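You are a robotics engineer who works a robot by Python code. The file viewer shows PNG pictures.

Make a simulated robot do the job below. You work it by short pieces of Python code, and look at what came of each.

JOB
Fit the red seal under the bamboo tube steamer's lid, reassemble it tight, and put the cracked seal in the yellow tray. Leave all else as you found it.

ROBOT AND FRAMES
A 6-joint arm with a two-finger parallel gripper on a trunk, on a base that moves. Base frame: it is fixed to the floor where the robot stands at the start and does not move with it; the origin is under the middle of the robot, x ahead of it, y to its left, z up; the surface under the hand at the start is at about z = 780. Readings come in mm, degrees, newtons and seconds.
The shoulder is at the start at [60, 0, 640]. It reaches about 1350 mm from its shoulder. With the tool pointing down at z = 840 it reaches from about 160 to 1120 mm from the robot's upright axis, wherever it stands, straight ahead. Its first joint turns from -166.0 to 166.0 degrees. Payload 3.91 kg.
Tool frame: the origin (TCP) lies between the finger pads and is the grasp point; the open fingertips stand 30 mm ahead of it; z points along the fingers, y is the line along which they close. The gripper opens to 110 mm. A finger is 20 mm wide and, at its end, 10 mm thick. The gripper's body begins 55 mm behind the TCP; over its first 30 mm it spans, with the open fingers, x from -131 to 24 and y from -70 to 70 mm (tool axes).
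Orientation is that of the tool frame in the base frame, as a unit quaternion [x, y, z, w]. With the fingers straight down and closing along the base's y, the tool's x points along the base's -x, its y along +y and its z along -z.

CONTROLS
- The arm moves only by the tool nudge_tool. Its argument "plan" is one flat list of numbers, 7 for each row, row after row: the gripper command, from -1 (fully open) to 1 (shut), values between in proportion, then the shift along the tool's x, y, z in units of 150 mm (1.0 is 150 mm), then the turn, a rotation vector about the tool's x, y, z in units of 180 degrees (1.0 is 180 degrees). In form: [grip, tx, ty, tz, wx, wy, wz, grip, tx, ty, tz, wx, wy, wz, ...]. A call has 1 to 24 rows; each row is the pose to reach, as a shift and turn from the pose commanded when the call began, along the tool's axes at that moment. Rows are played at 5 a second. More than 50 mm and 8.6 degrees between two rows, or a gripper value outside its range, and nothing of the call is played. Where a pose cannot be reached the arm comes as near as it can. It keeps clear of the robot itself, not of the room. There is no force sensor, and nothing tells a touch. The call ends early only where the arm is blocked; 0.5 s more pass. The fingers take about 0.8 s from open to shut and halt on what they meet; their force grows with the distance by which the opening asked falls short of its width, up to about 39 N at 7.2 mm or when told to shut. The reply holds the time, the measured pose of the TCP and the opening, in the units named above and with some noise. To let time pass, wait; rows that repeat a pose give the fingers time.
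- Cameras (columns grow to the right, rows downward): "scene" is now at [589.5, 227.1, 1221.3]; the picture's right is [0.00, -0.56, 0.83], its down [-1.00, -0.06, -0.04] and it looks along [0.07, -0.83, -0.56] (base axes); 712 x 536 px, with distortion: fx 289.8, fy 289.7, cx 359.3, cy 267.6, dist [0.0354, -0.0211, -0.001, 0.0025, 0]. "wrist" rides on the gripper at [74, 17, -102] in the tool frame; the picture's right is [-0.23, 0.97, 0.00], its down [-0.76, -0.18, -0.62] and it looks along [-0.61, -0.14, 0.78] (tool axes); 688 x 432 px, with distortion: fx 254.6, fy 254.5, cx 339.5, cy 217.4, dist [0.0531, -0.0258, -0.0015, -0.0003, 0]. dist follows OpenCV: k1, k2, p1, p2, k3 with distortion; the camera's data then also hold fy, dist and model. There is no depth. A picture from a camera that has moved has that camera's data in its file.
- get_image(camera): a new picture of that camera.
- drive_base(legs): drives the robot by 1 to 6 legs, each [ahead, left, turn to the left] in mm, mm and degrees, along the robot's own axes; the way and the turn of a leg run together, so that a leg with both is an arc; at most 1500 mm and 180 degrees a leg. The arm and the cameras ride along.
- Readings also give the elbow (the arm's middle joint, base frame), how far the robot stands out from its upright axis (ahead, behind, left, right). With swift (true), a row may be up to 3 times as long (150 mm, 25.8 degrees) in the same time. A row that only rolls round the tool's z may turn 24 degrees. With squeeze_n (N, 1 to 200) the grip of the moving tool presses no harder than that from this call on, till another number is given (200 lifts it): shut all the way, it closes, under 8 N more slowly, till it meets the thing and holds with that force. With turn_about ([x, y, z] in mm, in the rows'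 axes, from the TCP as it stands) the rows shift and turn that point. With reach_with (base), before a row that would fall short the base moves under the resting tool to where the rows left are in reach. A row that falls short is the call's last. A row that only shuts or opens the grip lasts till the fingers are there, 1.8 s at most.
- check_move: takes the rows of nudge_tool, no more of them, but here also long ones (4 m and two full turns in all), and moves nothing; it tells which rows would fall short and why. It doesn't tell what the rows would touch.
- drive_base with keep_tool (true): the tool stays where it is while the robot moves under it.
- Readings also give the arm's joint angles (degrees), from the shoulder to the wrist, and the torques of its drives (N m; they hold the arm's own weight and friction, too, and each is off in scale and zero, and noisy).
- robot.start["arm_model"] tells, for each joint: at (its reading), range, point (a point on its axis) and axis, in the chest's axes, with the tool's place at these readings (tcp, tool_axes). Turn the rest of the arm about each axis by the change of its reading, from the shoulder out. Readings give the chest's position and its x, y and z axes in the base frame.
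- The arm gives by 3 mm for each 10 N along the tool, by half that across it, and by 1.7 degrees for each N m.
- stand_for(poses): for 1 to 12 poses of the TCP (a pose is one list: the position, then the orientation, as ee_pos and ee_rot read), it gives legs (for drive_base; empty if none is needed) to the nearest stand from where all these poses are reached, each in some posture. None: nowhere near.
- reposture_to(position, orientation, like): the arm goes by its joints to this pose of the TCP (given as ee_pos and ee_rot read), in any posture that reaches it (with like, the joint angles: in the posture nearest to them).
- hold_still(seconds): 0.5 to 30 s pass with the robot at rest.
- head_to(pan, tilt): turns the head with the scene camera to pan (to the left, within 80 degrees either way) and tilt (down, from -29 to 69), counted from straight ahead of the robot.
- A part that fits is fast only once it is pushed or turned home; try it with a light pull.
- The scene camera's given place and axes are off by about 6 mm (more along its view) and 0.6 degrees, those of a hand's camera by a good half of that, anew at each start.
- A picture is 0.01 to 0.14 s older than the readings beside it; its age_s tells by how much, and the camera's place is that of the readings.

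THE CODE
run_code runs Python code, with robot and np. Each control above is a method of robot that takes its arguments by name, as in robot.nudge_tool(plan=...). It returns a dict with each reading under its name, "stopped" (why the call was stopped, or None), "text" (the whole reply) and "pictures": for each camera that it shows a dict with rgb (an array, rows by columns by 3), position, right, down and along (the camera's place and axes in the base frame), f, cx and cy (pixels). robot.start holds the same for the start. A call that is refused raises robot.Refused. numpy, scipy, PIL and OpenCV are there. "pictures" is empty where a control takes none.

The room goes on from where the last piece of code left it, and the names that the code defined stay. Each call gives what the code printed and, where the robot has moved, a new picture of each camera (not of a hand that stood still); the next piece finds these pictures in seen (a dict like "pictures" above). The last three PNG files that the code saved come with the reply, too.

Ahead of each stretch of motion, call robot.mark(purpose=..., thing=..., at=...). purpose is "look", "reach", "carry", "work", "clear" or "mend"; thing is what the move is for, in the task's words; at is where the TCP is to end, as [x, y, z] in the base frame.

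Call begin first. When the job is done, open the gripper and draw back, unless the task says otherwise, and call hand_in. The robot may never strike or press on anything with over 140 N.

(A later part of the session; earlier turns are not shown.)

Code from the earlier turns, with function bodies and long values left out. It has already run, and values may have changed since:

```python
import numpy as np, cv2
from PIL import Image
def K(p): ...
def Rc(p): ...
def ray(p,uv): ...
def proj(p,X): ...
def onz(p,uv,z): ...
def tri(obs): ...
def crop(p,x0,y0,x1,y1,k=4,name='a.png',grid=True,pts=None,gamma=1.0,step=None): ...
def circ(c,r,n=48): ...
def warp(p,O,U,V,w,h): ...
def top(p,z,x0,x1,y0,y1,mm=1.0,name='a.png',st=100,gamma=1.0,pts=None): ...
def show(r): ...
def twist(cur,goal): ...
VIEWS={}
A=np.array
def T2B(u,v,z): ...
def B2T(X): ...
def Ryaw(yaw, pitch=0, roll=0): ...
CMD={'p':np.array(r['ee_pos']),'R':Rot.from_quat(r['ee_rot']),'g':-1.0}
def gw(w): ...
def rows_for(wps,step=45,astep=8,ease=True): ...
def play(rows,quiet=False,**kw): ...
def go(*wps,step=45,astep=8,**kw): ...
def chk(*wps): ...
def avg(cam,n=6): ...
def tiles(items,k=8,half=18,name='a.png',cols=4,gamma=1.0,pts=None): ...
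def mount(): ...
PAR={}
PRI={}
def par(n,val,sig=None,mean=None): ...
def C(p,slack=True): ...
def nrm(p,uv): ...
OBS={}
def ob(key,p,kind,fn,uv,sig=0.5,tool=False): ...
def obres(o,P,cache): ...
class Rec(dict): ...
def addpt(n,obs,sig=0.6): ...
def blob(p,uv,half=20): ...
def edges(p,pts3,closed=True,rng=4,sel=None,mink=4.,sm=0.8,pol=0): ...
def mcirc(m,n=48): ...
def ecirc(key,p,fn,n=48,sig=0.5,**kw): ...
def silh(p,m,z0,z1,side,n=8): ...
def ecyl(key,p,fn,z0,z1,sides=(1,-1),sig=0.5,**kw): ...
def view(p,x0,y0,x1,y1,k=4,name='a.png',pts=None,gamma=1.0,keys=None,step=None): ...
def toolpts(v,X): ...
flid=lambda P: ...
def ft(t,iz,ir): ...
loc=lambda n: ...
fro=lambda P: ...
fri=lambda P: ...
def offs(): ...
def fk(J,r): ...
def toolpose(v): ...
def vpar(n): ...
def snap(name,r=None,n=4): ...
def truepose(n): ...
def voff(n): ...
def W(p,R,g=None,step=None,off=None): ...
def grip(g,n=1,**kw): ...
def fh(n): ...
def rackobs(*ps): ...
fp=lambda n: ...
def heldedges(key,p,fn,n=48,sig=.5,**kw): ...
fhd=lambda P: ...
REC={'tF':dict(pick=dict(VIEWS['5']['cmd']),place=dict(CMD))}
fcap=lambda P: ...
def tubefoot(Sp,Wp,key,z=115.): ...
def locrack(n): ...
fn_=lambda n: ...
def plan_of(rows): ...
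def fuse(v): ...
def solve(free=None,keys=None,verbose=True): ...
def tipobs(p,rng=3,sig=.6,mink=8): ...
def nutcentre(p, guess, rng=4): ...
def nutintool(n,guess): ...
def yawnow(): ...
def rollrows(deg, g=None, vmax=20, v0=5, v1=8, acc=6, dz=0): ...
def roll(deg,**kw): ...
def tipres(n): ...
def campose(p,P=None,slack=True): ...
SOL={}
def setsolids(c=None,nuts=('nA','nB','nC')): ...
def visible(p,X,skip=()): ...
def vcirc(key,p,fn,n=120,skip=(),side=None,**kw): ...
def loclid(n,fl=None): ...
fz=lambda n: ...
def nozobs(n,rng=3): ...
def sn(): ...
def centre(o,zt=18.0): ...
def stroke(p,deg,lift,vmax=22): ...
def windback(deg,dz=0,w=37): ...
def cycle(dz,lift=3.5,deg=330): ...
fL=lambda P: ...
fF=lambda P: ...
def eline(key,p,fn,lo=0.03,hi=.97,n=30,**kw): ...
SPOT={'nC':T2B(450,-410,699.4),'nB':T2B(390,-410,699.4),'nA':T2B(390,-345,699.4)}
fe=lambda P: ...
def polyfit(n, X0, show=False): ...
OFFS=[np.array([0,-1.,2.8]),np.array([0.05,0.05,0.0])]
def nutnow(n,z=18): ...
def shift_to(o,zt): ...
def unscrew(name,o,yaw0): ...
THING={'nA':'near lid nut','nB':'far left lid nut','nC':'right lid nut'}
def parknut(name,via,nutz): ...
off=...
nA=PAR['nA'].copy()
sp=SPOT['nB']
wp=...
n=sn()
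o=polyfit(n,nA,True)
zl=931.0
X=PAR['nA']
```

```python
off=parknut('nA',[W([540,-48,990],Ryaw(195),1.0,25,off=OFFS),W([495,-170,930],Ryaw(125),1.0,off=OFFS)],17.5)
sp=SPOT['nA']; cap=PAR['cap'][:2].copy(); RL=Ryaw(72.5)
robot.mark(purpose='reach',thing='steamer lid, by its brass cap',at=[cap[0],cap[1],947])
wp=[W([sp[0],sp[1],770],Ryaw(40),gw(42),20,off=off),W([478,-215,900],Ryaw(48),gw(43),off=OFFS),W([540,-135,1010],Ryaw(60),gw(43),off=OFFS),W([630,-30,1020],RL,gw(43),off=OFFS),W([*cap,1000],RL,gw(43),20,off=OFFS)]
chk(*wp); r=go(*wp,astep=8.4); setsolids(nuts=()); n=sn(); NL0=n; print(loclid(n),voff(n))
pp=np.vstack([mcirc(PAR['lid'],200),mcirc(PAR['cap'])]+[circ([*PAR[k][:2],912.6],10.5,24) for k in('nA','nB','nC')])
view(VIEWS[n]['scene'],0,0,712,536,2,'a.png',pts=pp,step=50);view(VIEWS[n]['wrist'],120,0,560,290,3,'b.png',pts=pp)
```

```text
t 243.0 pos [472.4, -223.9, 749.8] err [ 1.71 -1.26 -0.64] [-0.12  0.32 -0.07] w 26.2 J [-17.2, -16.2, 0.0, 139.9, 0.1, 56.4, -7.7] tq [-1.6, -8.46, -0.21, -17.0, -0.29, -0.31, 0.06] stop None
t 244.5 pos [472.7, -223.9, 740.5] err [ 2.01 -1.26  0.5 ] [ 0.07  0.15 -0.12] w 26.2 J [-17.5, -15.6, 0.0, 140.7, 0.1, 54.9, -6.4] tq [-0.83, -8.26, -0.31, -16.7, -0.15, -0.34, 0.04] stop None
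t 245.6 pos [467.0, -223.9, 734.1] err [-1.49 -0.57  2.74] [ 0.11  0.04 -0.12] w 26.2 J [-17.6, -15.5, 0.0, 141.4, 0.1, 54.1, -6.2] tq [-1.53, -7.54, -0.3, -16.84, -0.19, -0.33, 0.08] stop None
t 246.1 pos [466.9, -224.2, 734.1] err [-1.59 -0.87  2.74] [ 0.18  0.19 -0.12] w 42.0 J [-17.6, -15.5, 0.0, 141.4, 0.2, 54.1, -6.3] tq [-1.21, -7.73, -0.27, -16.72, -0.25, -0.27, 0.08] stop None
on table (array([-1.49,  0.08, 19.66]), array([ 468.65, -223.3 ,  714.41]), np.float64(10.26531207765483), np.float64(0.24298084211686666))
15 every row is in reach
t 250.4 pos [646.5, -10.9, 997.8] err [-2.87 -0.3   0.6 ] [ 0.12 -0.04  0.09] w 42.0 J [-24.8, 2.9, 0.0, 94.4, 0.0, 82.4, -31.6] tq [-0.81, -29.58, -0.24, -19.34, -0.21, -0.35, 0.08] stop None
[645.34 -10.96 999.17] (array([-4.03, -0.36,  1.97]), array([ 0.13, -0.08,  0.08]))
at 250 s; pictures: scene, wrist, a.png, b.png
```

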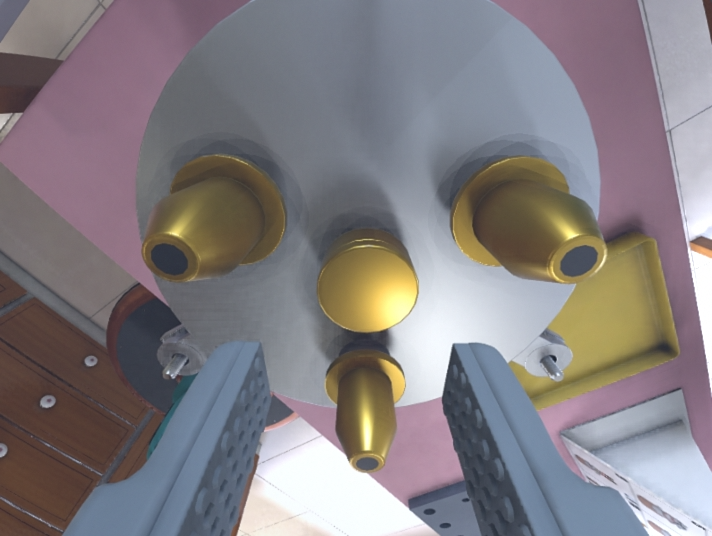

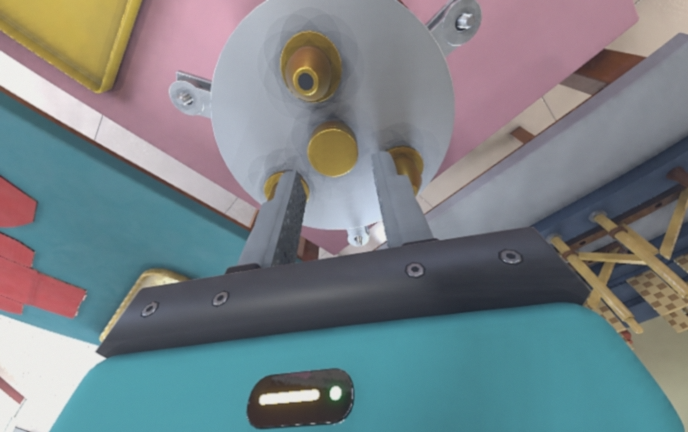

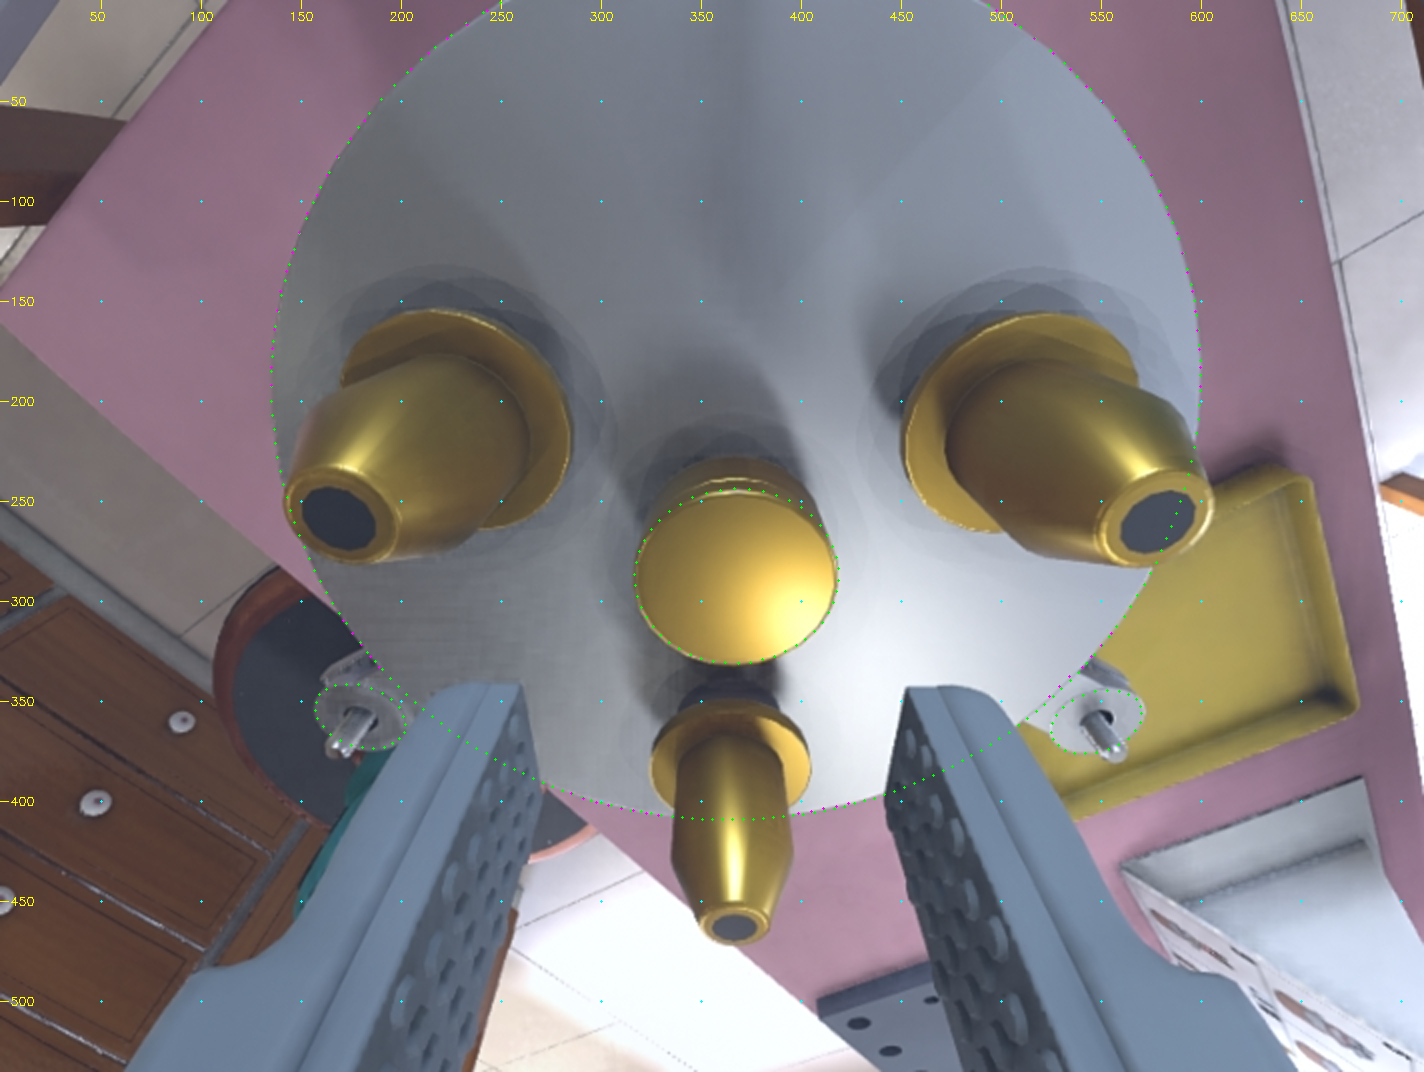

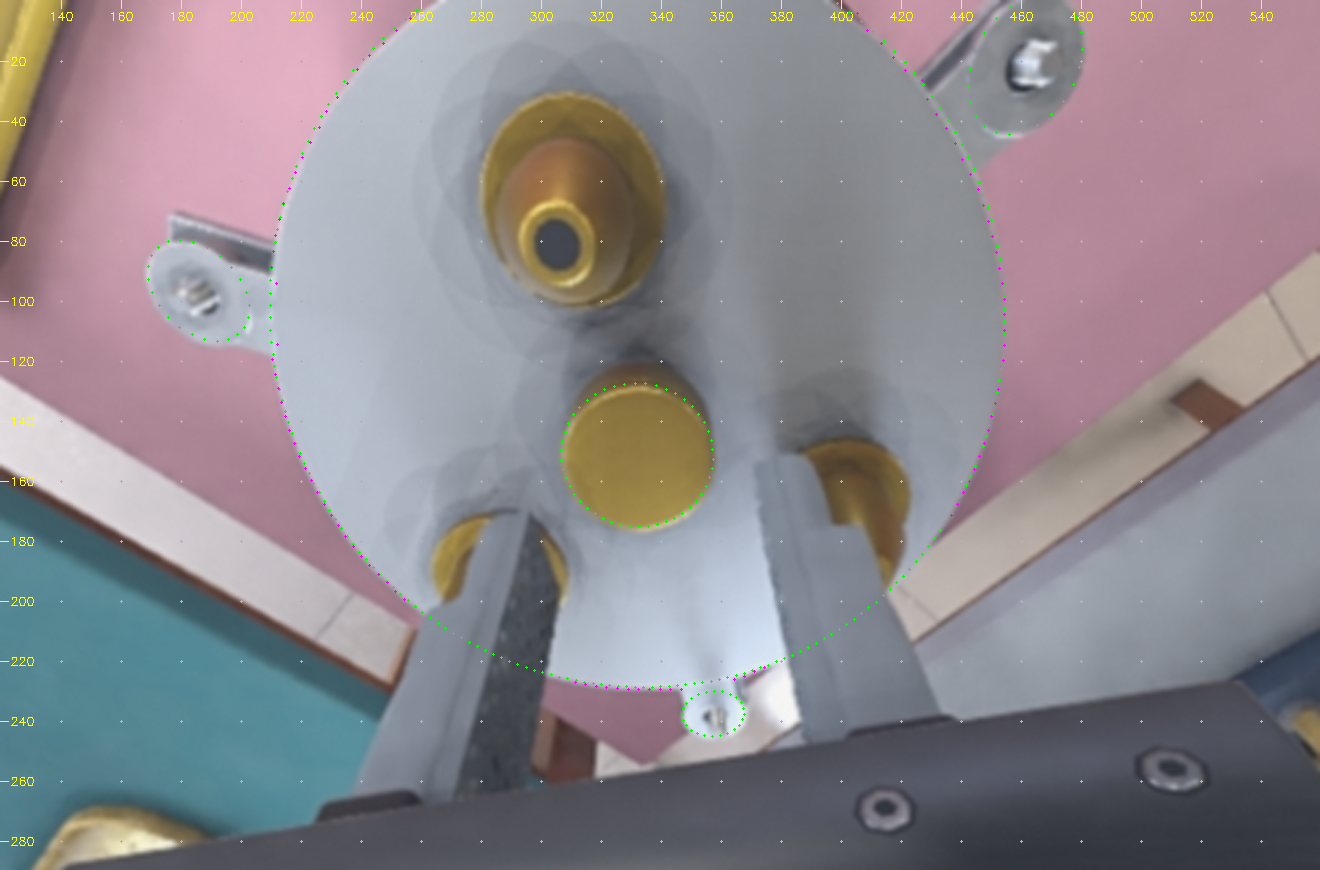

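```python
nozobs(NL0,5); solve(verbose=False,free=lambda m:m in('v'+NL0,'zL')); nozobs(NL0,2); nozobs('23',4); nozobs('19',4)
for c in('scene','wrist'): vcirc('cap',VIEWS[NL0][c],fcap,n=48,skip=('cap',),side=-1,rng=2); tipobs(VIEWS[NL0][c],rng=3)
solve(verbose=lambda m:m in('scene','wrist','hd28','hdw','lid','cap','zF','zL','zR','zr','v'+NL0),keys=lambda k:int(k[1])<=23 or k[1]==NL0)
def locnoz(n):
    vpar(n); PRI['v'+n]=(np.zeros(6),np.array([1.2,1.2,1.2,.07,.07,.1]))
    for rg in(6,2):
        nozobs(n,rg)
        for c in('scene','wrist'): vcirc('lid',VIEWS[n][c],flid,n=160,rng=rg,mink=8,side=-1,sig=.7)
        solve(free=lambda m:m=='v'+n,verbose=False)
    return truepose(n)
def rel(n,X):
    t,R=truepose(n); return R.inv().apply(np.array(X)-t)
cap=PAR['cap'][:2].copy(); G=np.r_[cap+RL.apply([1.,0,0])[:2],947]
o=voff(NL0); print(o)
go(W(G+[0,0,20],RL,gw(42),10,off=[o[0]*.75+OFFS[0]*.25,o[1]*.3]))
n=sn(); locnoz(n); print(truepose(n)[0]-G,rel(n,PAR['cap'][:3]),voff(n))
```

```text
scene [ 1.01  0.   14.54  0.63  0.68 -0.38] +- [0.09 0.16 0.3  0.05 0.05 0.03]
wrist [ 1.31  0.92 -0.45 -0.16  0.11 -0.07] +- [0.1  0.25 0.29 0.05 0.03 0.04]
lid [649.34 -11.47 912.42  88.78] +- [0.22 0.22 0.4  0.11]
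cap [649.42 -11.57 932.9   17.81] +- [0.23 0.23 0.45 0.09]
zF [700.14  -0.46 960.14] +- [0.23 0.22 0.38]
zR [633.68 -61.15 960.88] +- [0.24 0.25 0.41]
hd28 [ 0.12 -0.13  0.76  0.09 -0.12 -0.02] +- [0.11 0.11 0.1  0.09 0.07 0.04]
hdw [-0.8  -0.02  0.12  0.05] +- [0.05 0.06 0.04 0.03]
zr [4.48] +- [0.03]
zL [613.77  26.88 960.77] +- [0.28 0.23 0.39]
v66 [-0.83 -0.42  1.43 -0.    0.06  0.01] +- [0.23 0.23 0.27 0.06 0.06 0.09]
12 tip-1-1/w3 1.64; tL_2/s1 2.00; tL_w/w1 1.36; nB/w4 0.93; tF_w/s4 1.00; g3_/s12 0.93; tlb1/s4 1.11; tlb-1/s10 1.86; tlb1/s3 1.35; tla-1/w9 1.31; tlb-1/s18 2.29; tla-1/w18 1.50; tlb1/s19 2.41; tlb1/s20 3.94; tla1/s22 3.19; zFe/w19 1.68; zFe/w20 1.07; zFe/w21 1.10; zFe/w22 1.03; zRe/w23 1.48; tf/w3 1.40; lid/w66 1.03; zLe/s66 0.78; zRe/s66 0.97; zRe/w66 1.00; zLe/w19 1.37; tla-1/w66 2.11; tlb-1/w66 1.45
(array([-3.55, -0.43,  1.77]), array([ 0.13, -0.01,  0.09]))
t 251.8 pos [650.1, -12.8, 966.4] err [-1.69 -0.85  1.43] [ 0.11 -0.1   0.12] w 42.0 J [-24.5, 3.4, 0.0, 97.1, 0.0, 79.2, -32.0] tq [-0.82, -29.34, -0.16, -19.32, -0.19, -0.34, 0.05] stop None
[ 2.07  0.06 19.5 ] [-0.27  1.97 33.6 ] (array([-0.6 , -0.51,  1.53]), array([ 0.11, -0.07,  0.13]))
at 252 s; pictures: scene, wrist
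```

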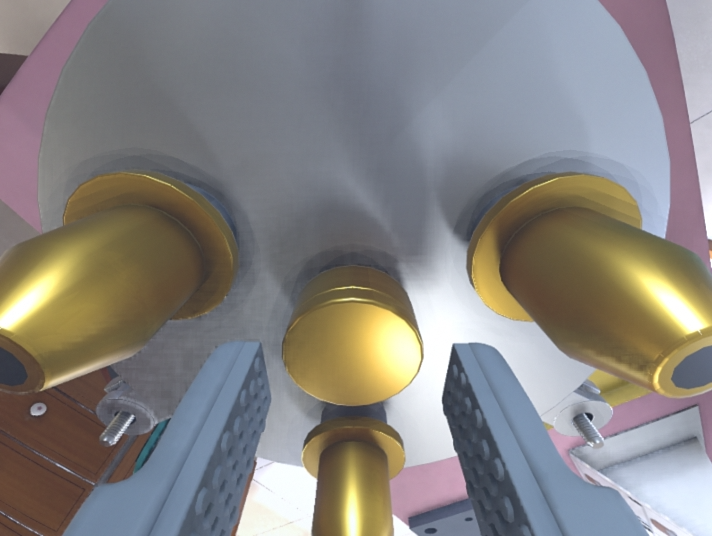

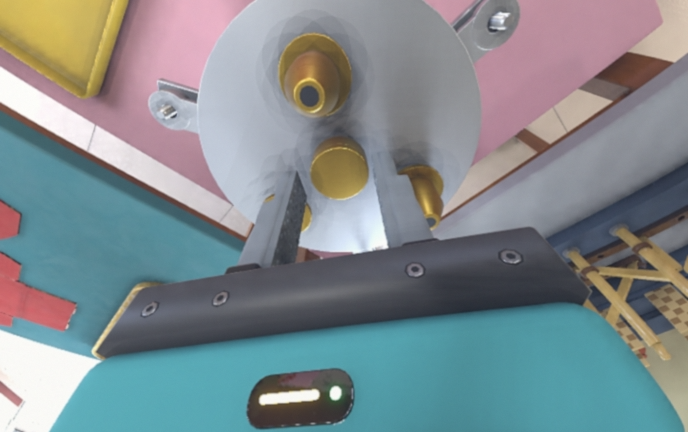

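```python
o=voff(n)
go(W(G+[0,0,14],RL,gw(42),3,off=[o[0],o[1]*.3]),W(G,RL,gw(42),6,off=[o[0],o[1]*.3]))
n=sn(); locnoz(n); e=rel(n,PAR['cap'][:3]); print(truepose(n)[0]-G,e,voff(n))
assert abs(e[1])<1.6
grip(1.0); n=sn(); locnoz(n); NLG=n; print(rel(n,PAR['cap'][:3]),voff(n)); REC['lid']=dict(pick=dict(CMD))
robot.mark(purpose='work',thing='steamer lid',at=list(G+[0,0,6]))
go((CMD['p']+[0,0,7],None,None,2.5)); n=sn()
Image.fromarray(np.vstack([np.hstack([VIEWS[m]['scene']['rgb'] for m in(NLG,n)]),np.hstack([np.pad(VIEWS[m]['wrist']['rgb'],((0,0),(12,12),(0,0))) for m in(NLG,n)])])).save('a.png')
```

```text
t 253.6 pos [648.8, -11.7, 948.2] err [-0.92  0.31  2.73] [ 0.1  -0.11  0.13] w 42.0 J [-24.6, 3.4, 0.0, 99.1, 0.0, 77.3, -31.8] tq [-1.76, -29.3, -0.05, -18.99, -0.15, -0.33, 0.13] stop None
[-1.41  0.15  2.27] [-1.26 -1.37 16.37] (array([-2.01, -0.36,  3.8 ]), array([ 0.07, -0.12,  0.11]))
t 254.3 pos [648.8, -11.9, 948.2] err [-0.92  0.11  2.73] [-0.06 -0.09  0.13] w 35.1 J [-24.6, 3.4, 0.0, 99.0, 0.0, 77.3, -31.9] tq [-1.02, -27.49, -0.04, -19.39, -0.31, -0.58, 0.08] stop None
[-1.26 -0.21 16.41] (array([-0.9 , -0.69,  3.85]), array([-0.  , -0.12,  0.11]))
t 255.4 pos [649.2, -13.4, 953.4] err [-0.52 -1.39  0.93] [-0.03  0.07  0.13] w 35.1 J [-24.5, 3.4, 0.0, 98.5, 0.0, 78.0, -31.9] tq [-0.98, -33.02, 0.04, -22.6, -0.19, -0.2, 0.05] stop None
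at 255 s; pictures: scene, wrist, a.png
```

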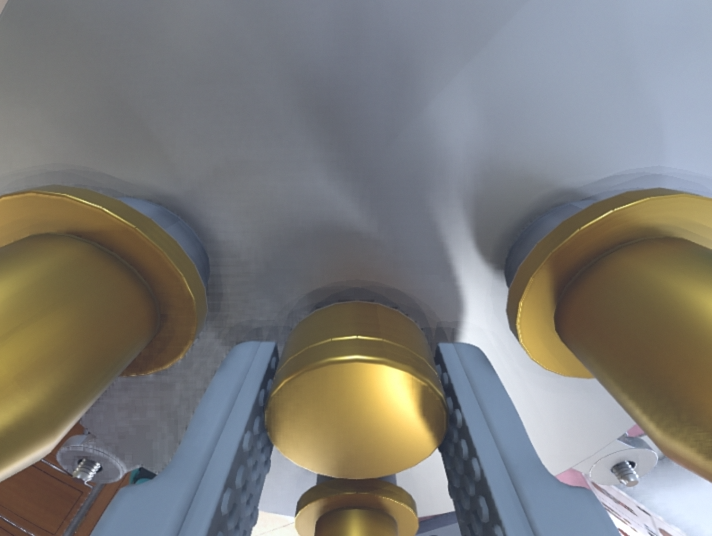

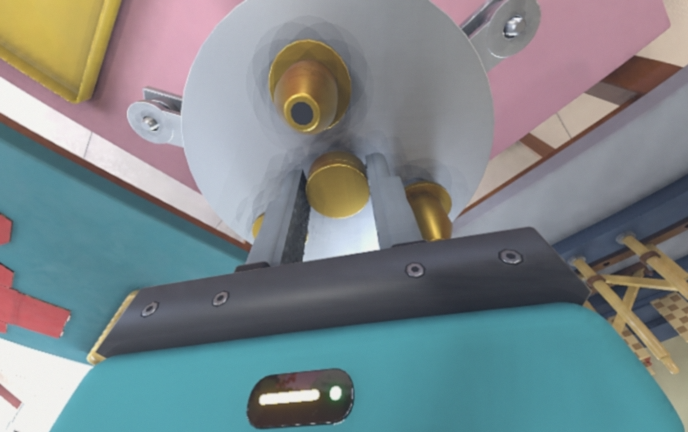

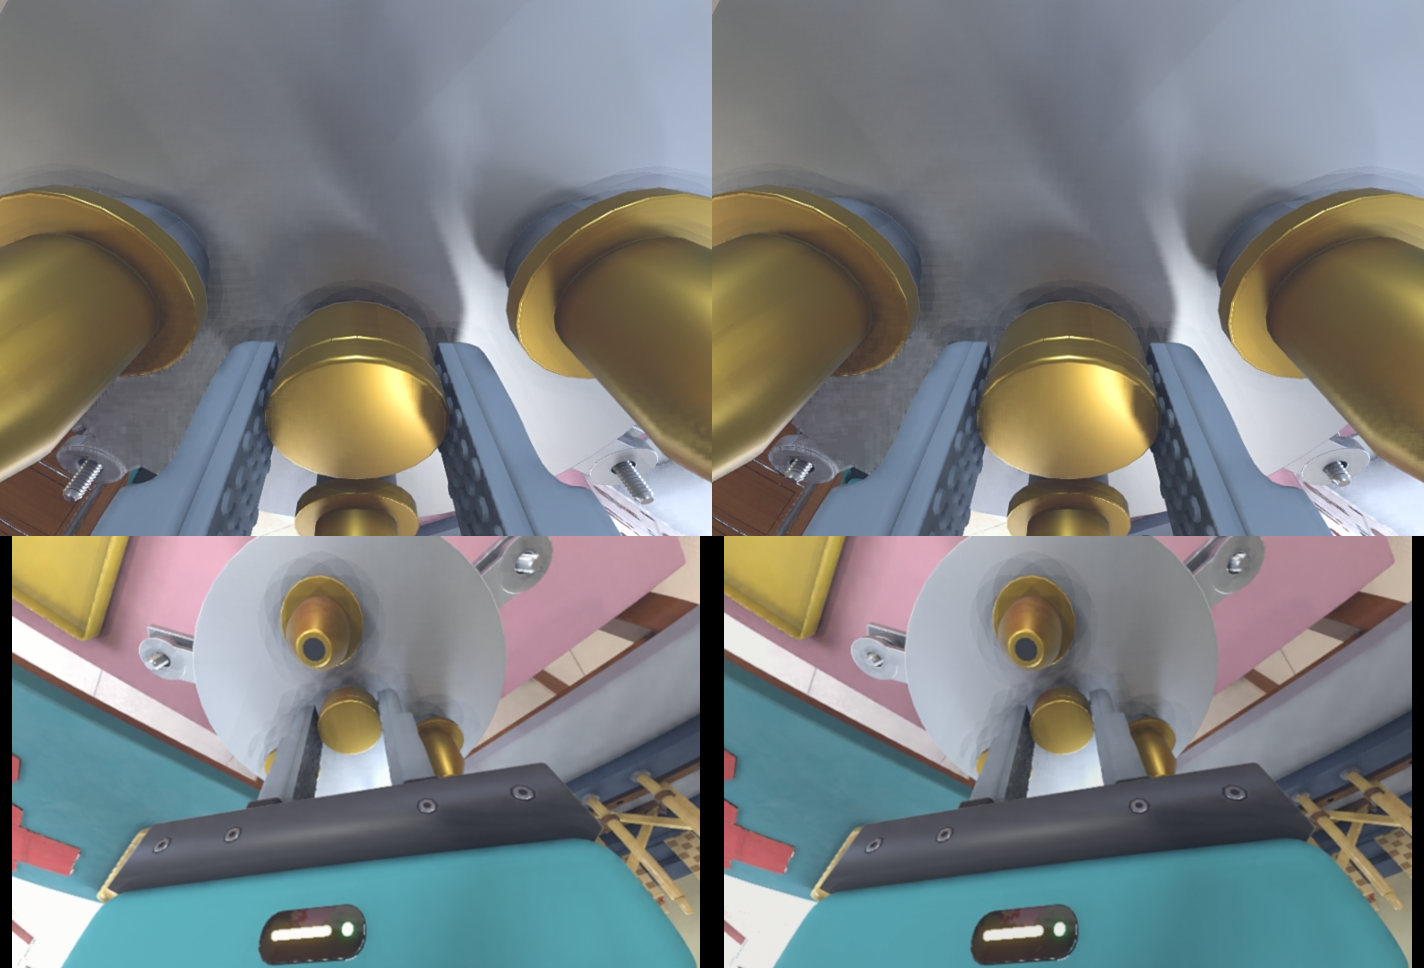

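```python
NL1=n
LS=T2B(500,-595,699.4)
robot.mark(purpose='carry',thing='steamer lid',at=[LS[0],LS[1],741])
go((CMD['p']+[0,0,12],None,None,4)); NL2=sn(); print(voff(NL2))
p0=CMD['p'].copy(); off=[np.array([-0.7,-1.,.5]),np.zeros(3)]
go((p0+[0,0,35],None,None,14),(p0+[-2,-25,48],None,None,25),W([650,-270,985],RL,1.0,36,off=off),W([LS[0],LS[1]+15,840],RL,1.0,36,off=off),W([LS[0],LS[1],765],RL,1.0,20,off=off))
n=sn(); print(voff(n))
v=VIEWS[NL2]; crop(v['wrist'],110,0,560,260,3,'a.png'); crop(v['scene'],0,380,712,536,2,'b.png',step=50)
```

```text
t 256.6 pos [648.4, -12.9, 967.4] err [-1.32 -0.89  2.93] [ 0.03 -0.02  0.13] w 35.1 J [-24.6, 3.2, 0.0, 97.3, 0.0, 79.3, -31.9] tq [-1.6, -32.94, -0.25, -22.45, -0.27, -0.26, 0.12] stop None
(array([-1.09, -0.37,  2.66]), array([ 0.04, -0.07,  0.15]))
t 262.0 pos [643.8, -431.8, 766.6] err [-1.54  1.33  2.1 ] [0.   0.   0.09] w 35.1 J [17.4, -5.7, 0.0, 128.9, 0.1, 56.7, -73.8] tq [-1.65, -20.46, -0.3, -19.99, -0.24, -0.12, 0.09] stop None
(array([-1.67,  0.87,  2.53]), array([ 0.06, -0.01,  0.1 ]))
at 262 s; pictures: scene, wrist, a.png, b.png
```

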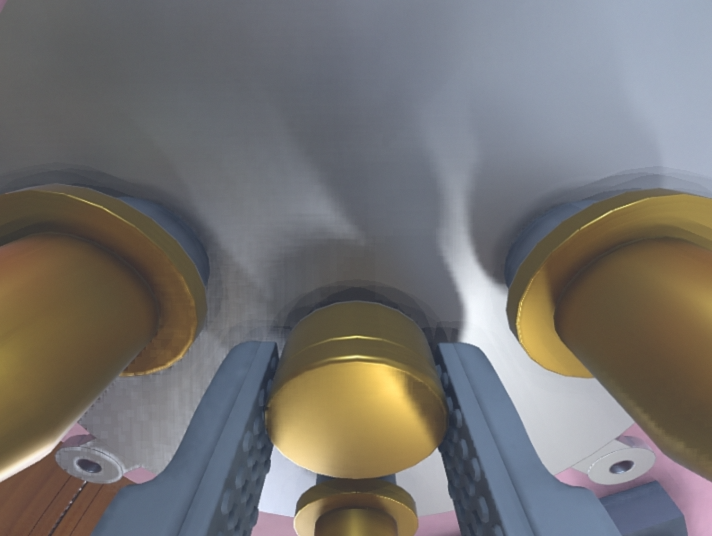

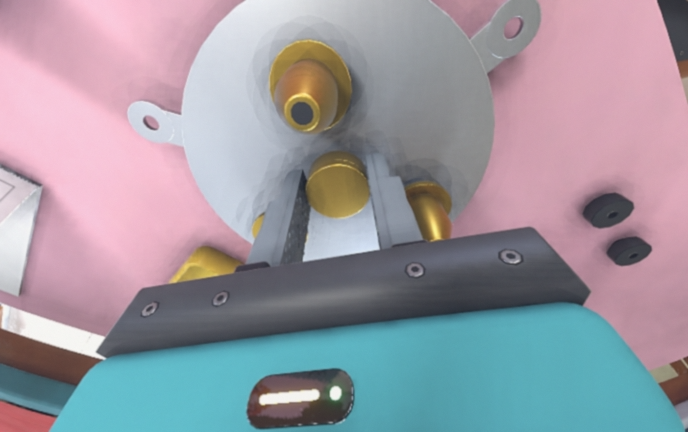

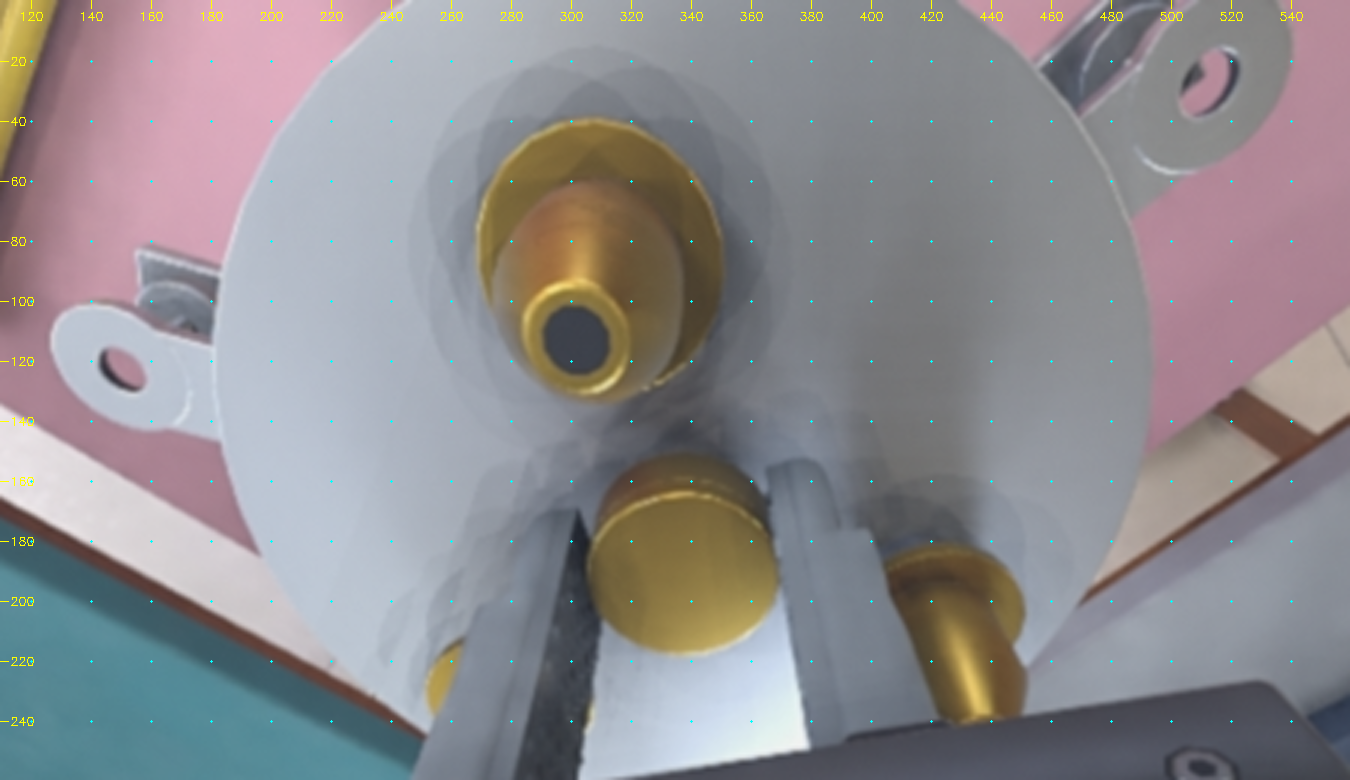

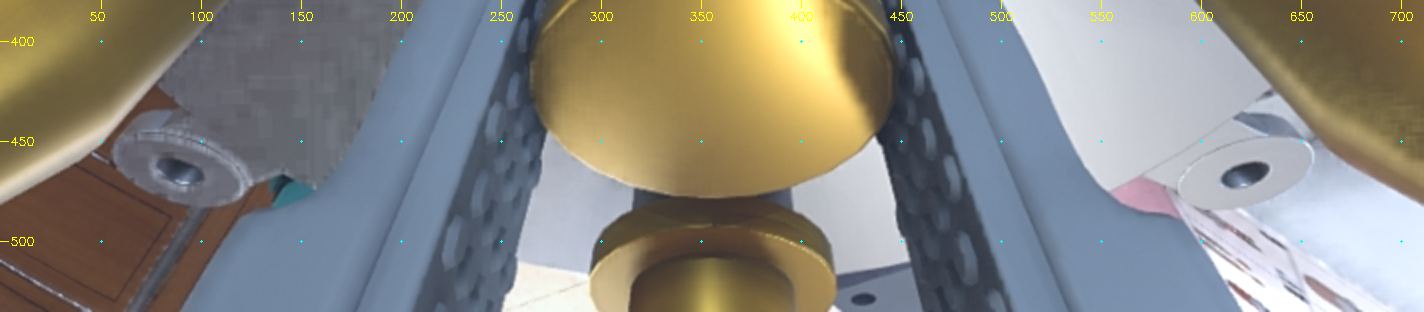

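```python
off=[np.array([-1.,0.3,2.2]),np.zeros(3)]
for z in(746,739.6):
    r=go(W([LS[0],LS[1],z],RL,1.0,4 if z>740 else 2.5,off=off)); n=sn(); print(z,truepose(n)[0],voff(n)[0])
    if r['joint torques'][3]>-17.8: print('carried by the table'); break
```

```text
t 263.7 pos [644.9, -433.1, 746.4] err [-0.74  1.33  2.6 ] [0.   0.   0.09] w 35.1 J [17.5, -4.4, 0.0, 130.1, 0.1, 54.2, -74.1] tq [-1.24, -21.19, -0.46, -18.98, -0.14, -0.28, 0.04] stop None
746 [ 645.05 -433.57  745.89] [-0.59  0.86  2.09]
t 264.8 pos [646.0, -434.5, 739.4] err [ 0.36 -0.07  2.  ] [0.02 0.16 0.09] w 35.1 J [17.6, -4.0, 0.0, 130.4, 0.1, 53.5, -74.1] tq [-1.6, -21.52, -0.19, -19.03, -0.22, -0.28, 0.09] stop None
739.6 [ 645.96 -434.48  739.75] [ 0.32 -0.04  2.35]
at 265 s; pictures: scene, wrist
```

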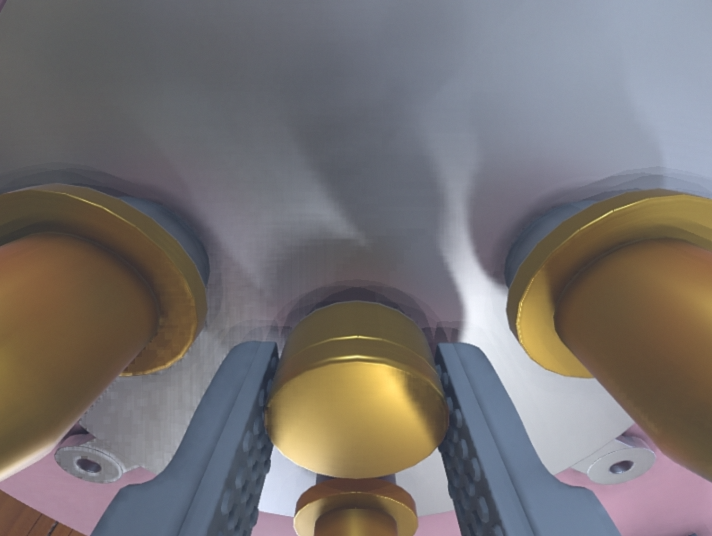

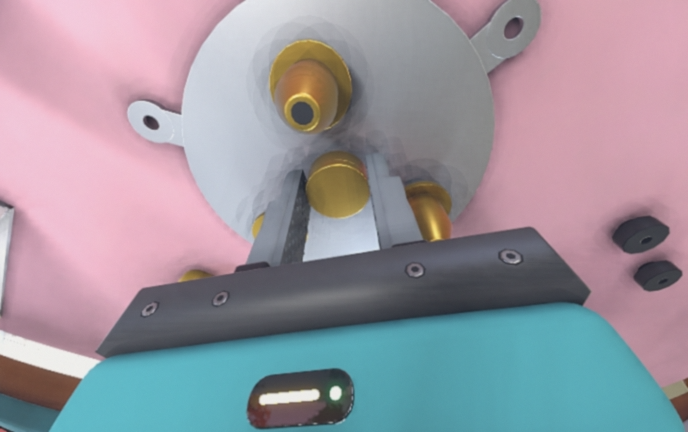

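```python
r=go((CMD['p']+[0,0,-2.2],None,None,2.5)); n=sn(); print(truepose(n)[0])
robot.mark(purpose='clear',thing='steamer lid',at=[LS[0],LS[1],800])
grip(gw(42)); n=sn(); NLT=n; REC['lid']['table']=dict(CMD); print(truepose(n)[0])
p0=CMD['p'].copy()
go((p0+[0,0,62],None,None,14)); NLT2=sn()
robot.mark(purpose='reach',thing='cracked seal',at=[668,-91,936])
RS=Ryaw(16)
go((p0+[0,5,120],RL,gw(42)),W([655,-290,975],Ryaw(45),gw(36),off=OFFS),W([668,-91,1000],RS,gw(30),35,off=OFFS))
n=sn(); NP0=n; print(voff(n))
```

```text
t 265.2 pos [645.5, -435.4, 740.6] err [-0.14 -0.97  5.4 ] [0.   0.   0.09] w 35.1 J [17.6, -4.1, 0.0, 130.6, 0.0, 53.2, -74.1] tq [-1.43, -19.84, -0.19, -17.9, -0.24, -0.13, 0.03] stop None
[ 645.36 -434.77  739.67]
t 266.0 pos [646.1, -434.8, 737.9] err [ 0.46 -0.37  2.7 ] [0.   0.   0.09] w 42.2 J [17.6, -3.9, 0.0, 130.5, 0.0, 53.1, -74.1] tq [-1.0, -18.94, -0.03, -16.65, -0.15, -0.15, 0.04] stop None
[ 646.6 -435.   738. ]
t 267.7 pos [642.8, -434.3, 798.8] err [-2.84  0.13  1.6 ] [0.   0.   0.09] w 42.2 J [17.6, -7.2, 0.0, 126.7, 0.0, 60.3, -74.0] tq [-1.52, -17.31, -0.12, -17.91, -0.15, -0.15, 0.15] stop None
t 271.7 pos [667.9, -92.4, 997.5] err [-0.1 -2.4  0.3] [ 0.03  0.16 -0.02] w 30.2 J [-17.6, -0.2, 0.0, 97.9, 0.0, 82.2, 17.7] tq [-0.87, -26.13, -0.21, -19.17, -0.2, -0.33, 0.06] stop None
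(array([-0.94, -2.34,  0.52]), array([ 0.03,  0.12, -0.03]))
at 272 s; pictures: scene, wrist
```

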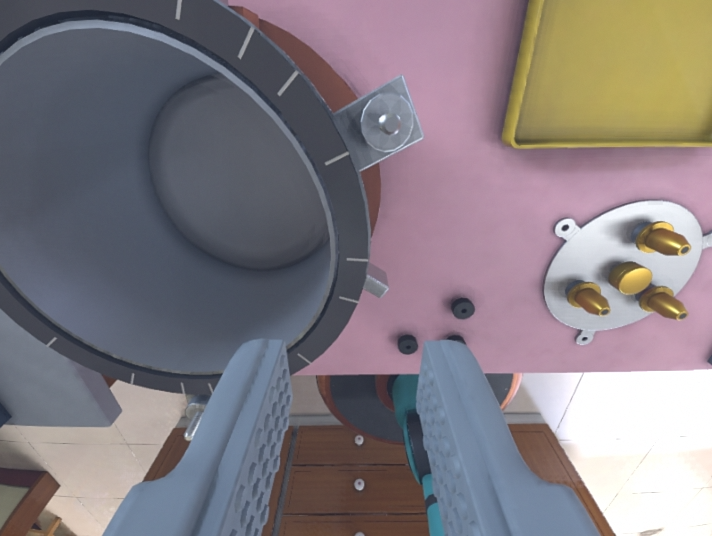

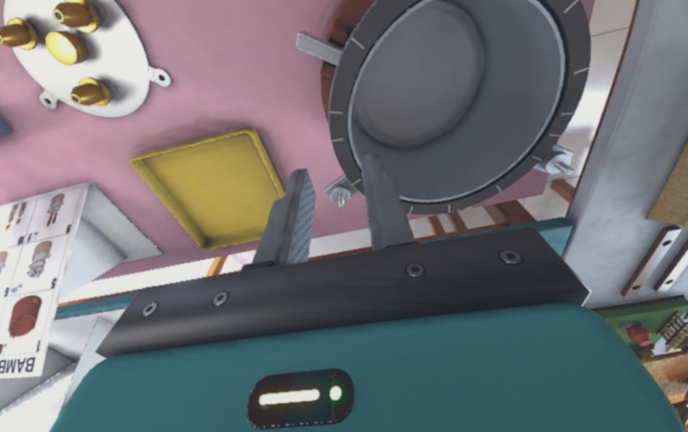

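```python
v=VIEWS[NP0]; c0=PAR['lid'][:2]
pp=np.vstack([circ([*c0,908],88,120),circ([*c0,908],75,120)]+[np.c_[np.tile(PAR[k][:2],(3,1)),[908.5,915,923]] for k in('nA','nB','nC')])
view(v['scene'],160,0,440,300,5,'a.png',pts=pp,gamma=.7); view(v['wrist'],290,0,610,230,4,'b.png',pts=pp,gamma=.7); view(v['scene'],0,230,400,460,3,'c.png',pts=pp,gamma=.7)
```

```text
at 272 s; pictures: a.png, b.png, c.png
```

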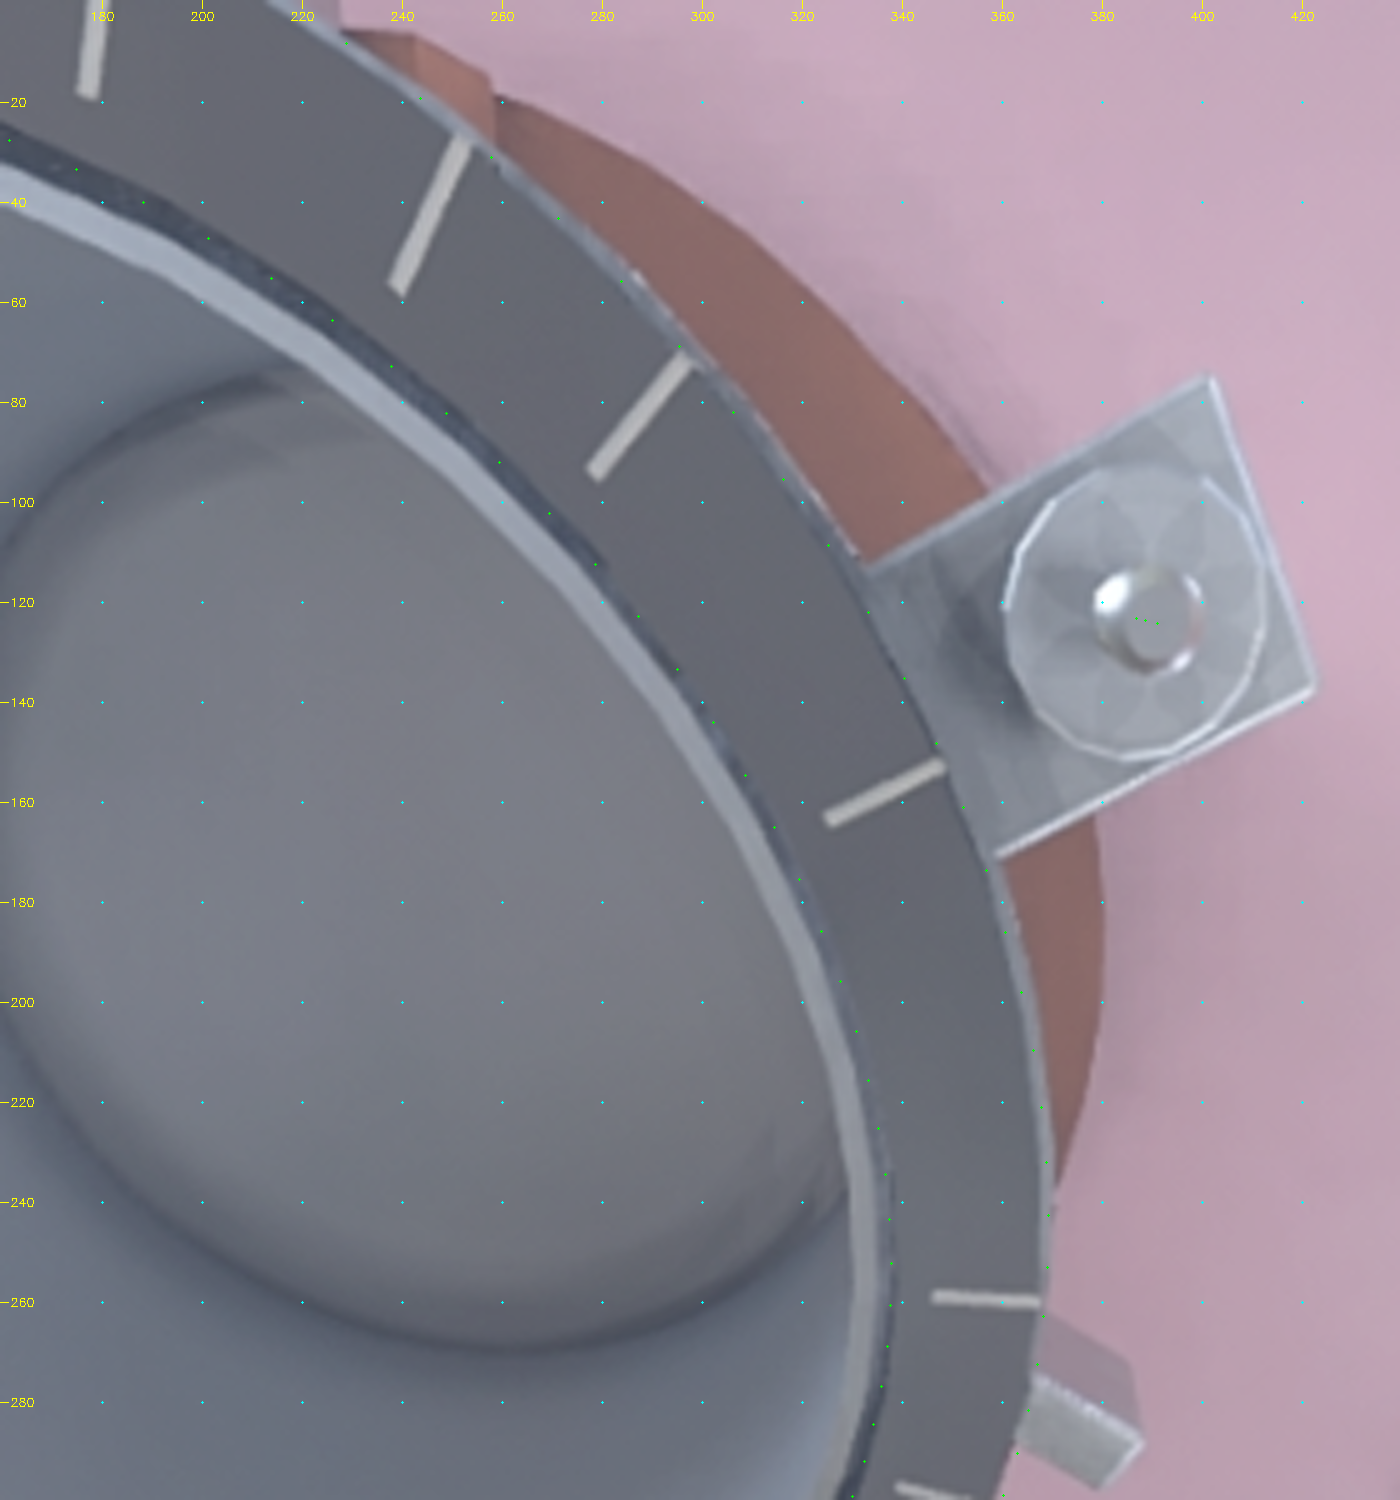

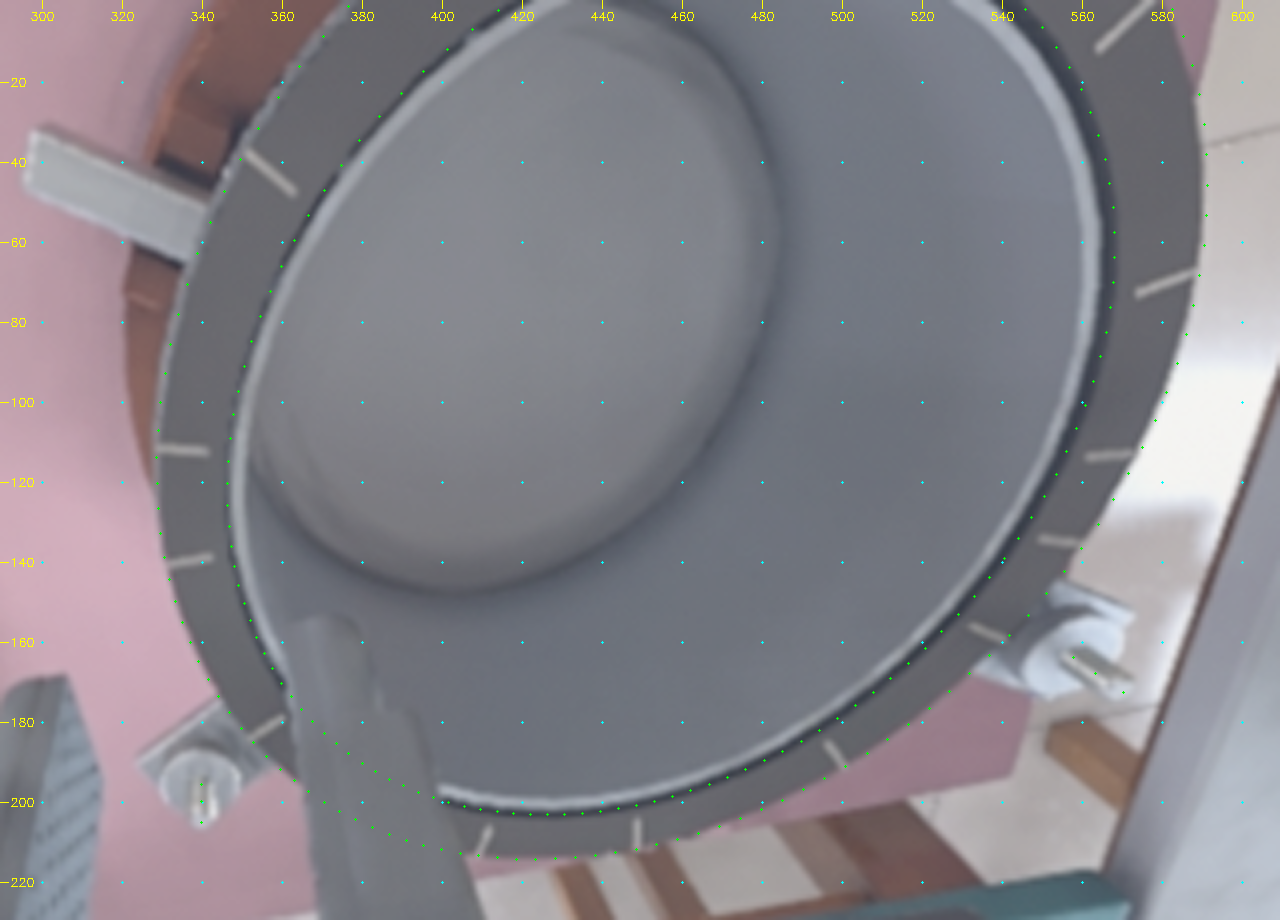

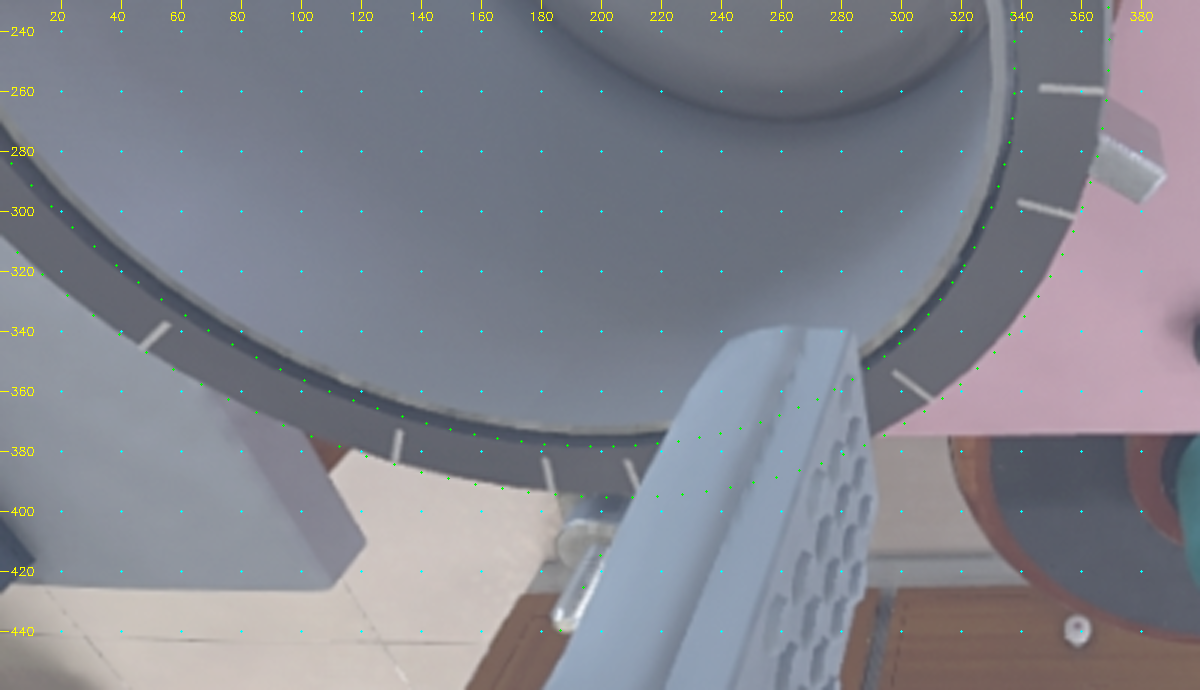

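```python
Sp,Wp=v['scene'],v['wrist']; SOL.clear()
for a_,b_ in(((325.3,163.7),(360.5,179)),((346,258.8),(342.5,138.8)),((338.7,297),(341.5,112.2)),((297.3,353.3),(363.3,48))):
    X,e=tri([(C(Sp),A(a_)),(C(Wp),A(b_))]); print(X,e,np.linalg.norm(X[:2]-c0))
par('pot',[*c0]);par('lip',[905.5,72.4,74.3]);par('seal',[*c0,908.7,75,87.5])
fli=lambda P:[*P['pot'],P['lip'][0],P['lip'][1]];flo=lambda P:[*P['pot'],P['lip'][0],P['lip'][2]]
fsi=lambda P:[*P['seal'][:3],P['seal'][3]];fso=lambda P:[*P['seal'][:3],P['seal'][4]]
ob('li',Sp,'circ',fli,[(160,40),(200,59),(240,86),(280,127),(305,168),(322,205),(330,245),(328,282)],.7);ob('lo',Sp,'circ',flo,[(160,32),(200,51),(240,78),(283,119),(311,163),(327,203),(335,245),(333,282)],.7)
ob('li',Wp,'circ',fli,[(351,120),(354,92),(366,62),(395,25),(545,13),(559,45),(559,85),(543,128),(500,177),(450,198),(410,197)],.7);ob('lo',Wp,'circ',flo,[(347.3,120),(351,92),(363,61),(392,22),(548,11),(563,45),(563,85),(546,129),(501,179.5),(450,200.5),(410,199.5)],.7)
ob('li',Sp,'circ',fli,np.vstack([OBS[('li',NP0,'scene')]['uv'],[(20,287),(80,335),(140,363),(200,371)]]),.7)
solve(free=lambda m:m in('pot','lip'))
for it in range(2):
    for p in(Sp,Wp):
        vcirc('li',p,fli,rng=1.5,pol=0,mink=8); vcirc('lo',p,flo,rng=1.5,mink=8)
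        vcirc('so',p,fso,rng=2,mink=8,side=-1); vcirc('si',p,fsi,rng=1.5,mink=6,side=-1)
    solve(free=lambda m:m in('pot','lip','seal'))
pp=np.vstack([mcirc(f(PAR),200) for f in(fli,flo,fsi,fso)])
view(Sp,160,0,440,300,5,'a.png',pts=pp,gamma=.7,keys=lambda k:False); view(Wp,290,0,610,230,4,'b.png',pts=pp,gamma=.7,keys=lambda k:False)
v20=VIEWS['20']; view(v20['scene'],380,90,712,380,4,'c.png',pts=np.vstack([circ([*c0,z],r_,300) for z,r_ in((912.4,88.8),(908.7,88.8),(902.7,88.8))]),gamma=.7,keys=lambda k:False)
```

```text
[701.24 -70.92 909.03] [array([-0.2, -0. ]), array([-0.1, -0. ])] 78.91344498152608
[667.04 -88.17 908.56] [array([0.4, 0.1]), array([ 0.2, -0. ])] 78.71919886042865
[647.67 -90.07 908.41] [array([0.3, 0. ]), array([ 0.2, -0. ])] 78.61299877600166
[609.2  -78.67 908.29] [array([0.2, 0. ]), array([ 0.2, -0. ])] 78.27117783102693
pot [649.17 -11.39] +- [0.14 0.19]
lip [906.1   71.93  74.08] +- [0.38 0.15 0.15]
6 lo/w78 1.56
pot [649.39 -11.7 ] +- [0.09 0.12]
lip [906.71  71.48  73.59] +- [0.24 0.1  0.11]
seal [649.57 -11.34 908.25  75.28  87.44] +- [0.11 0.11 0.18 0.12 0.16]
4 
pot [649.44 -11.74] +- [0.08 0.12]
lip [906.78  71.43  73.55] +- [0.23 0.08 0.11]
seal [649.61 -11.38 908.25  75.33  87.41] +- [0.09 0.11 0.18 0.1  0.15]
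3
at 272 s; pictures: a.png, b.png, c.png
```

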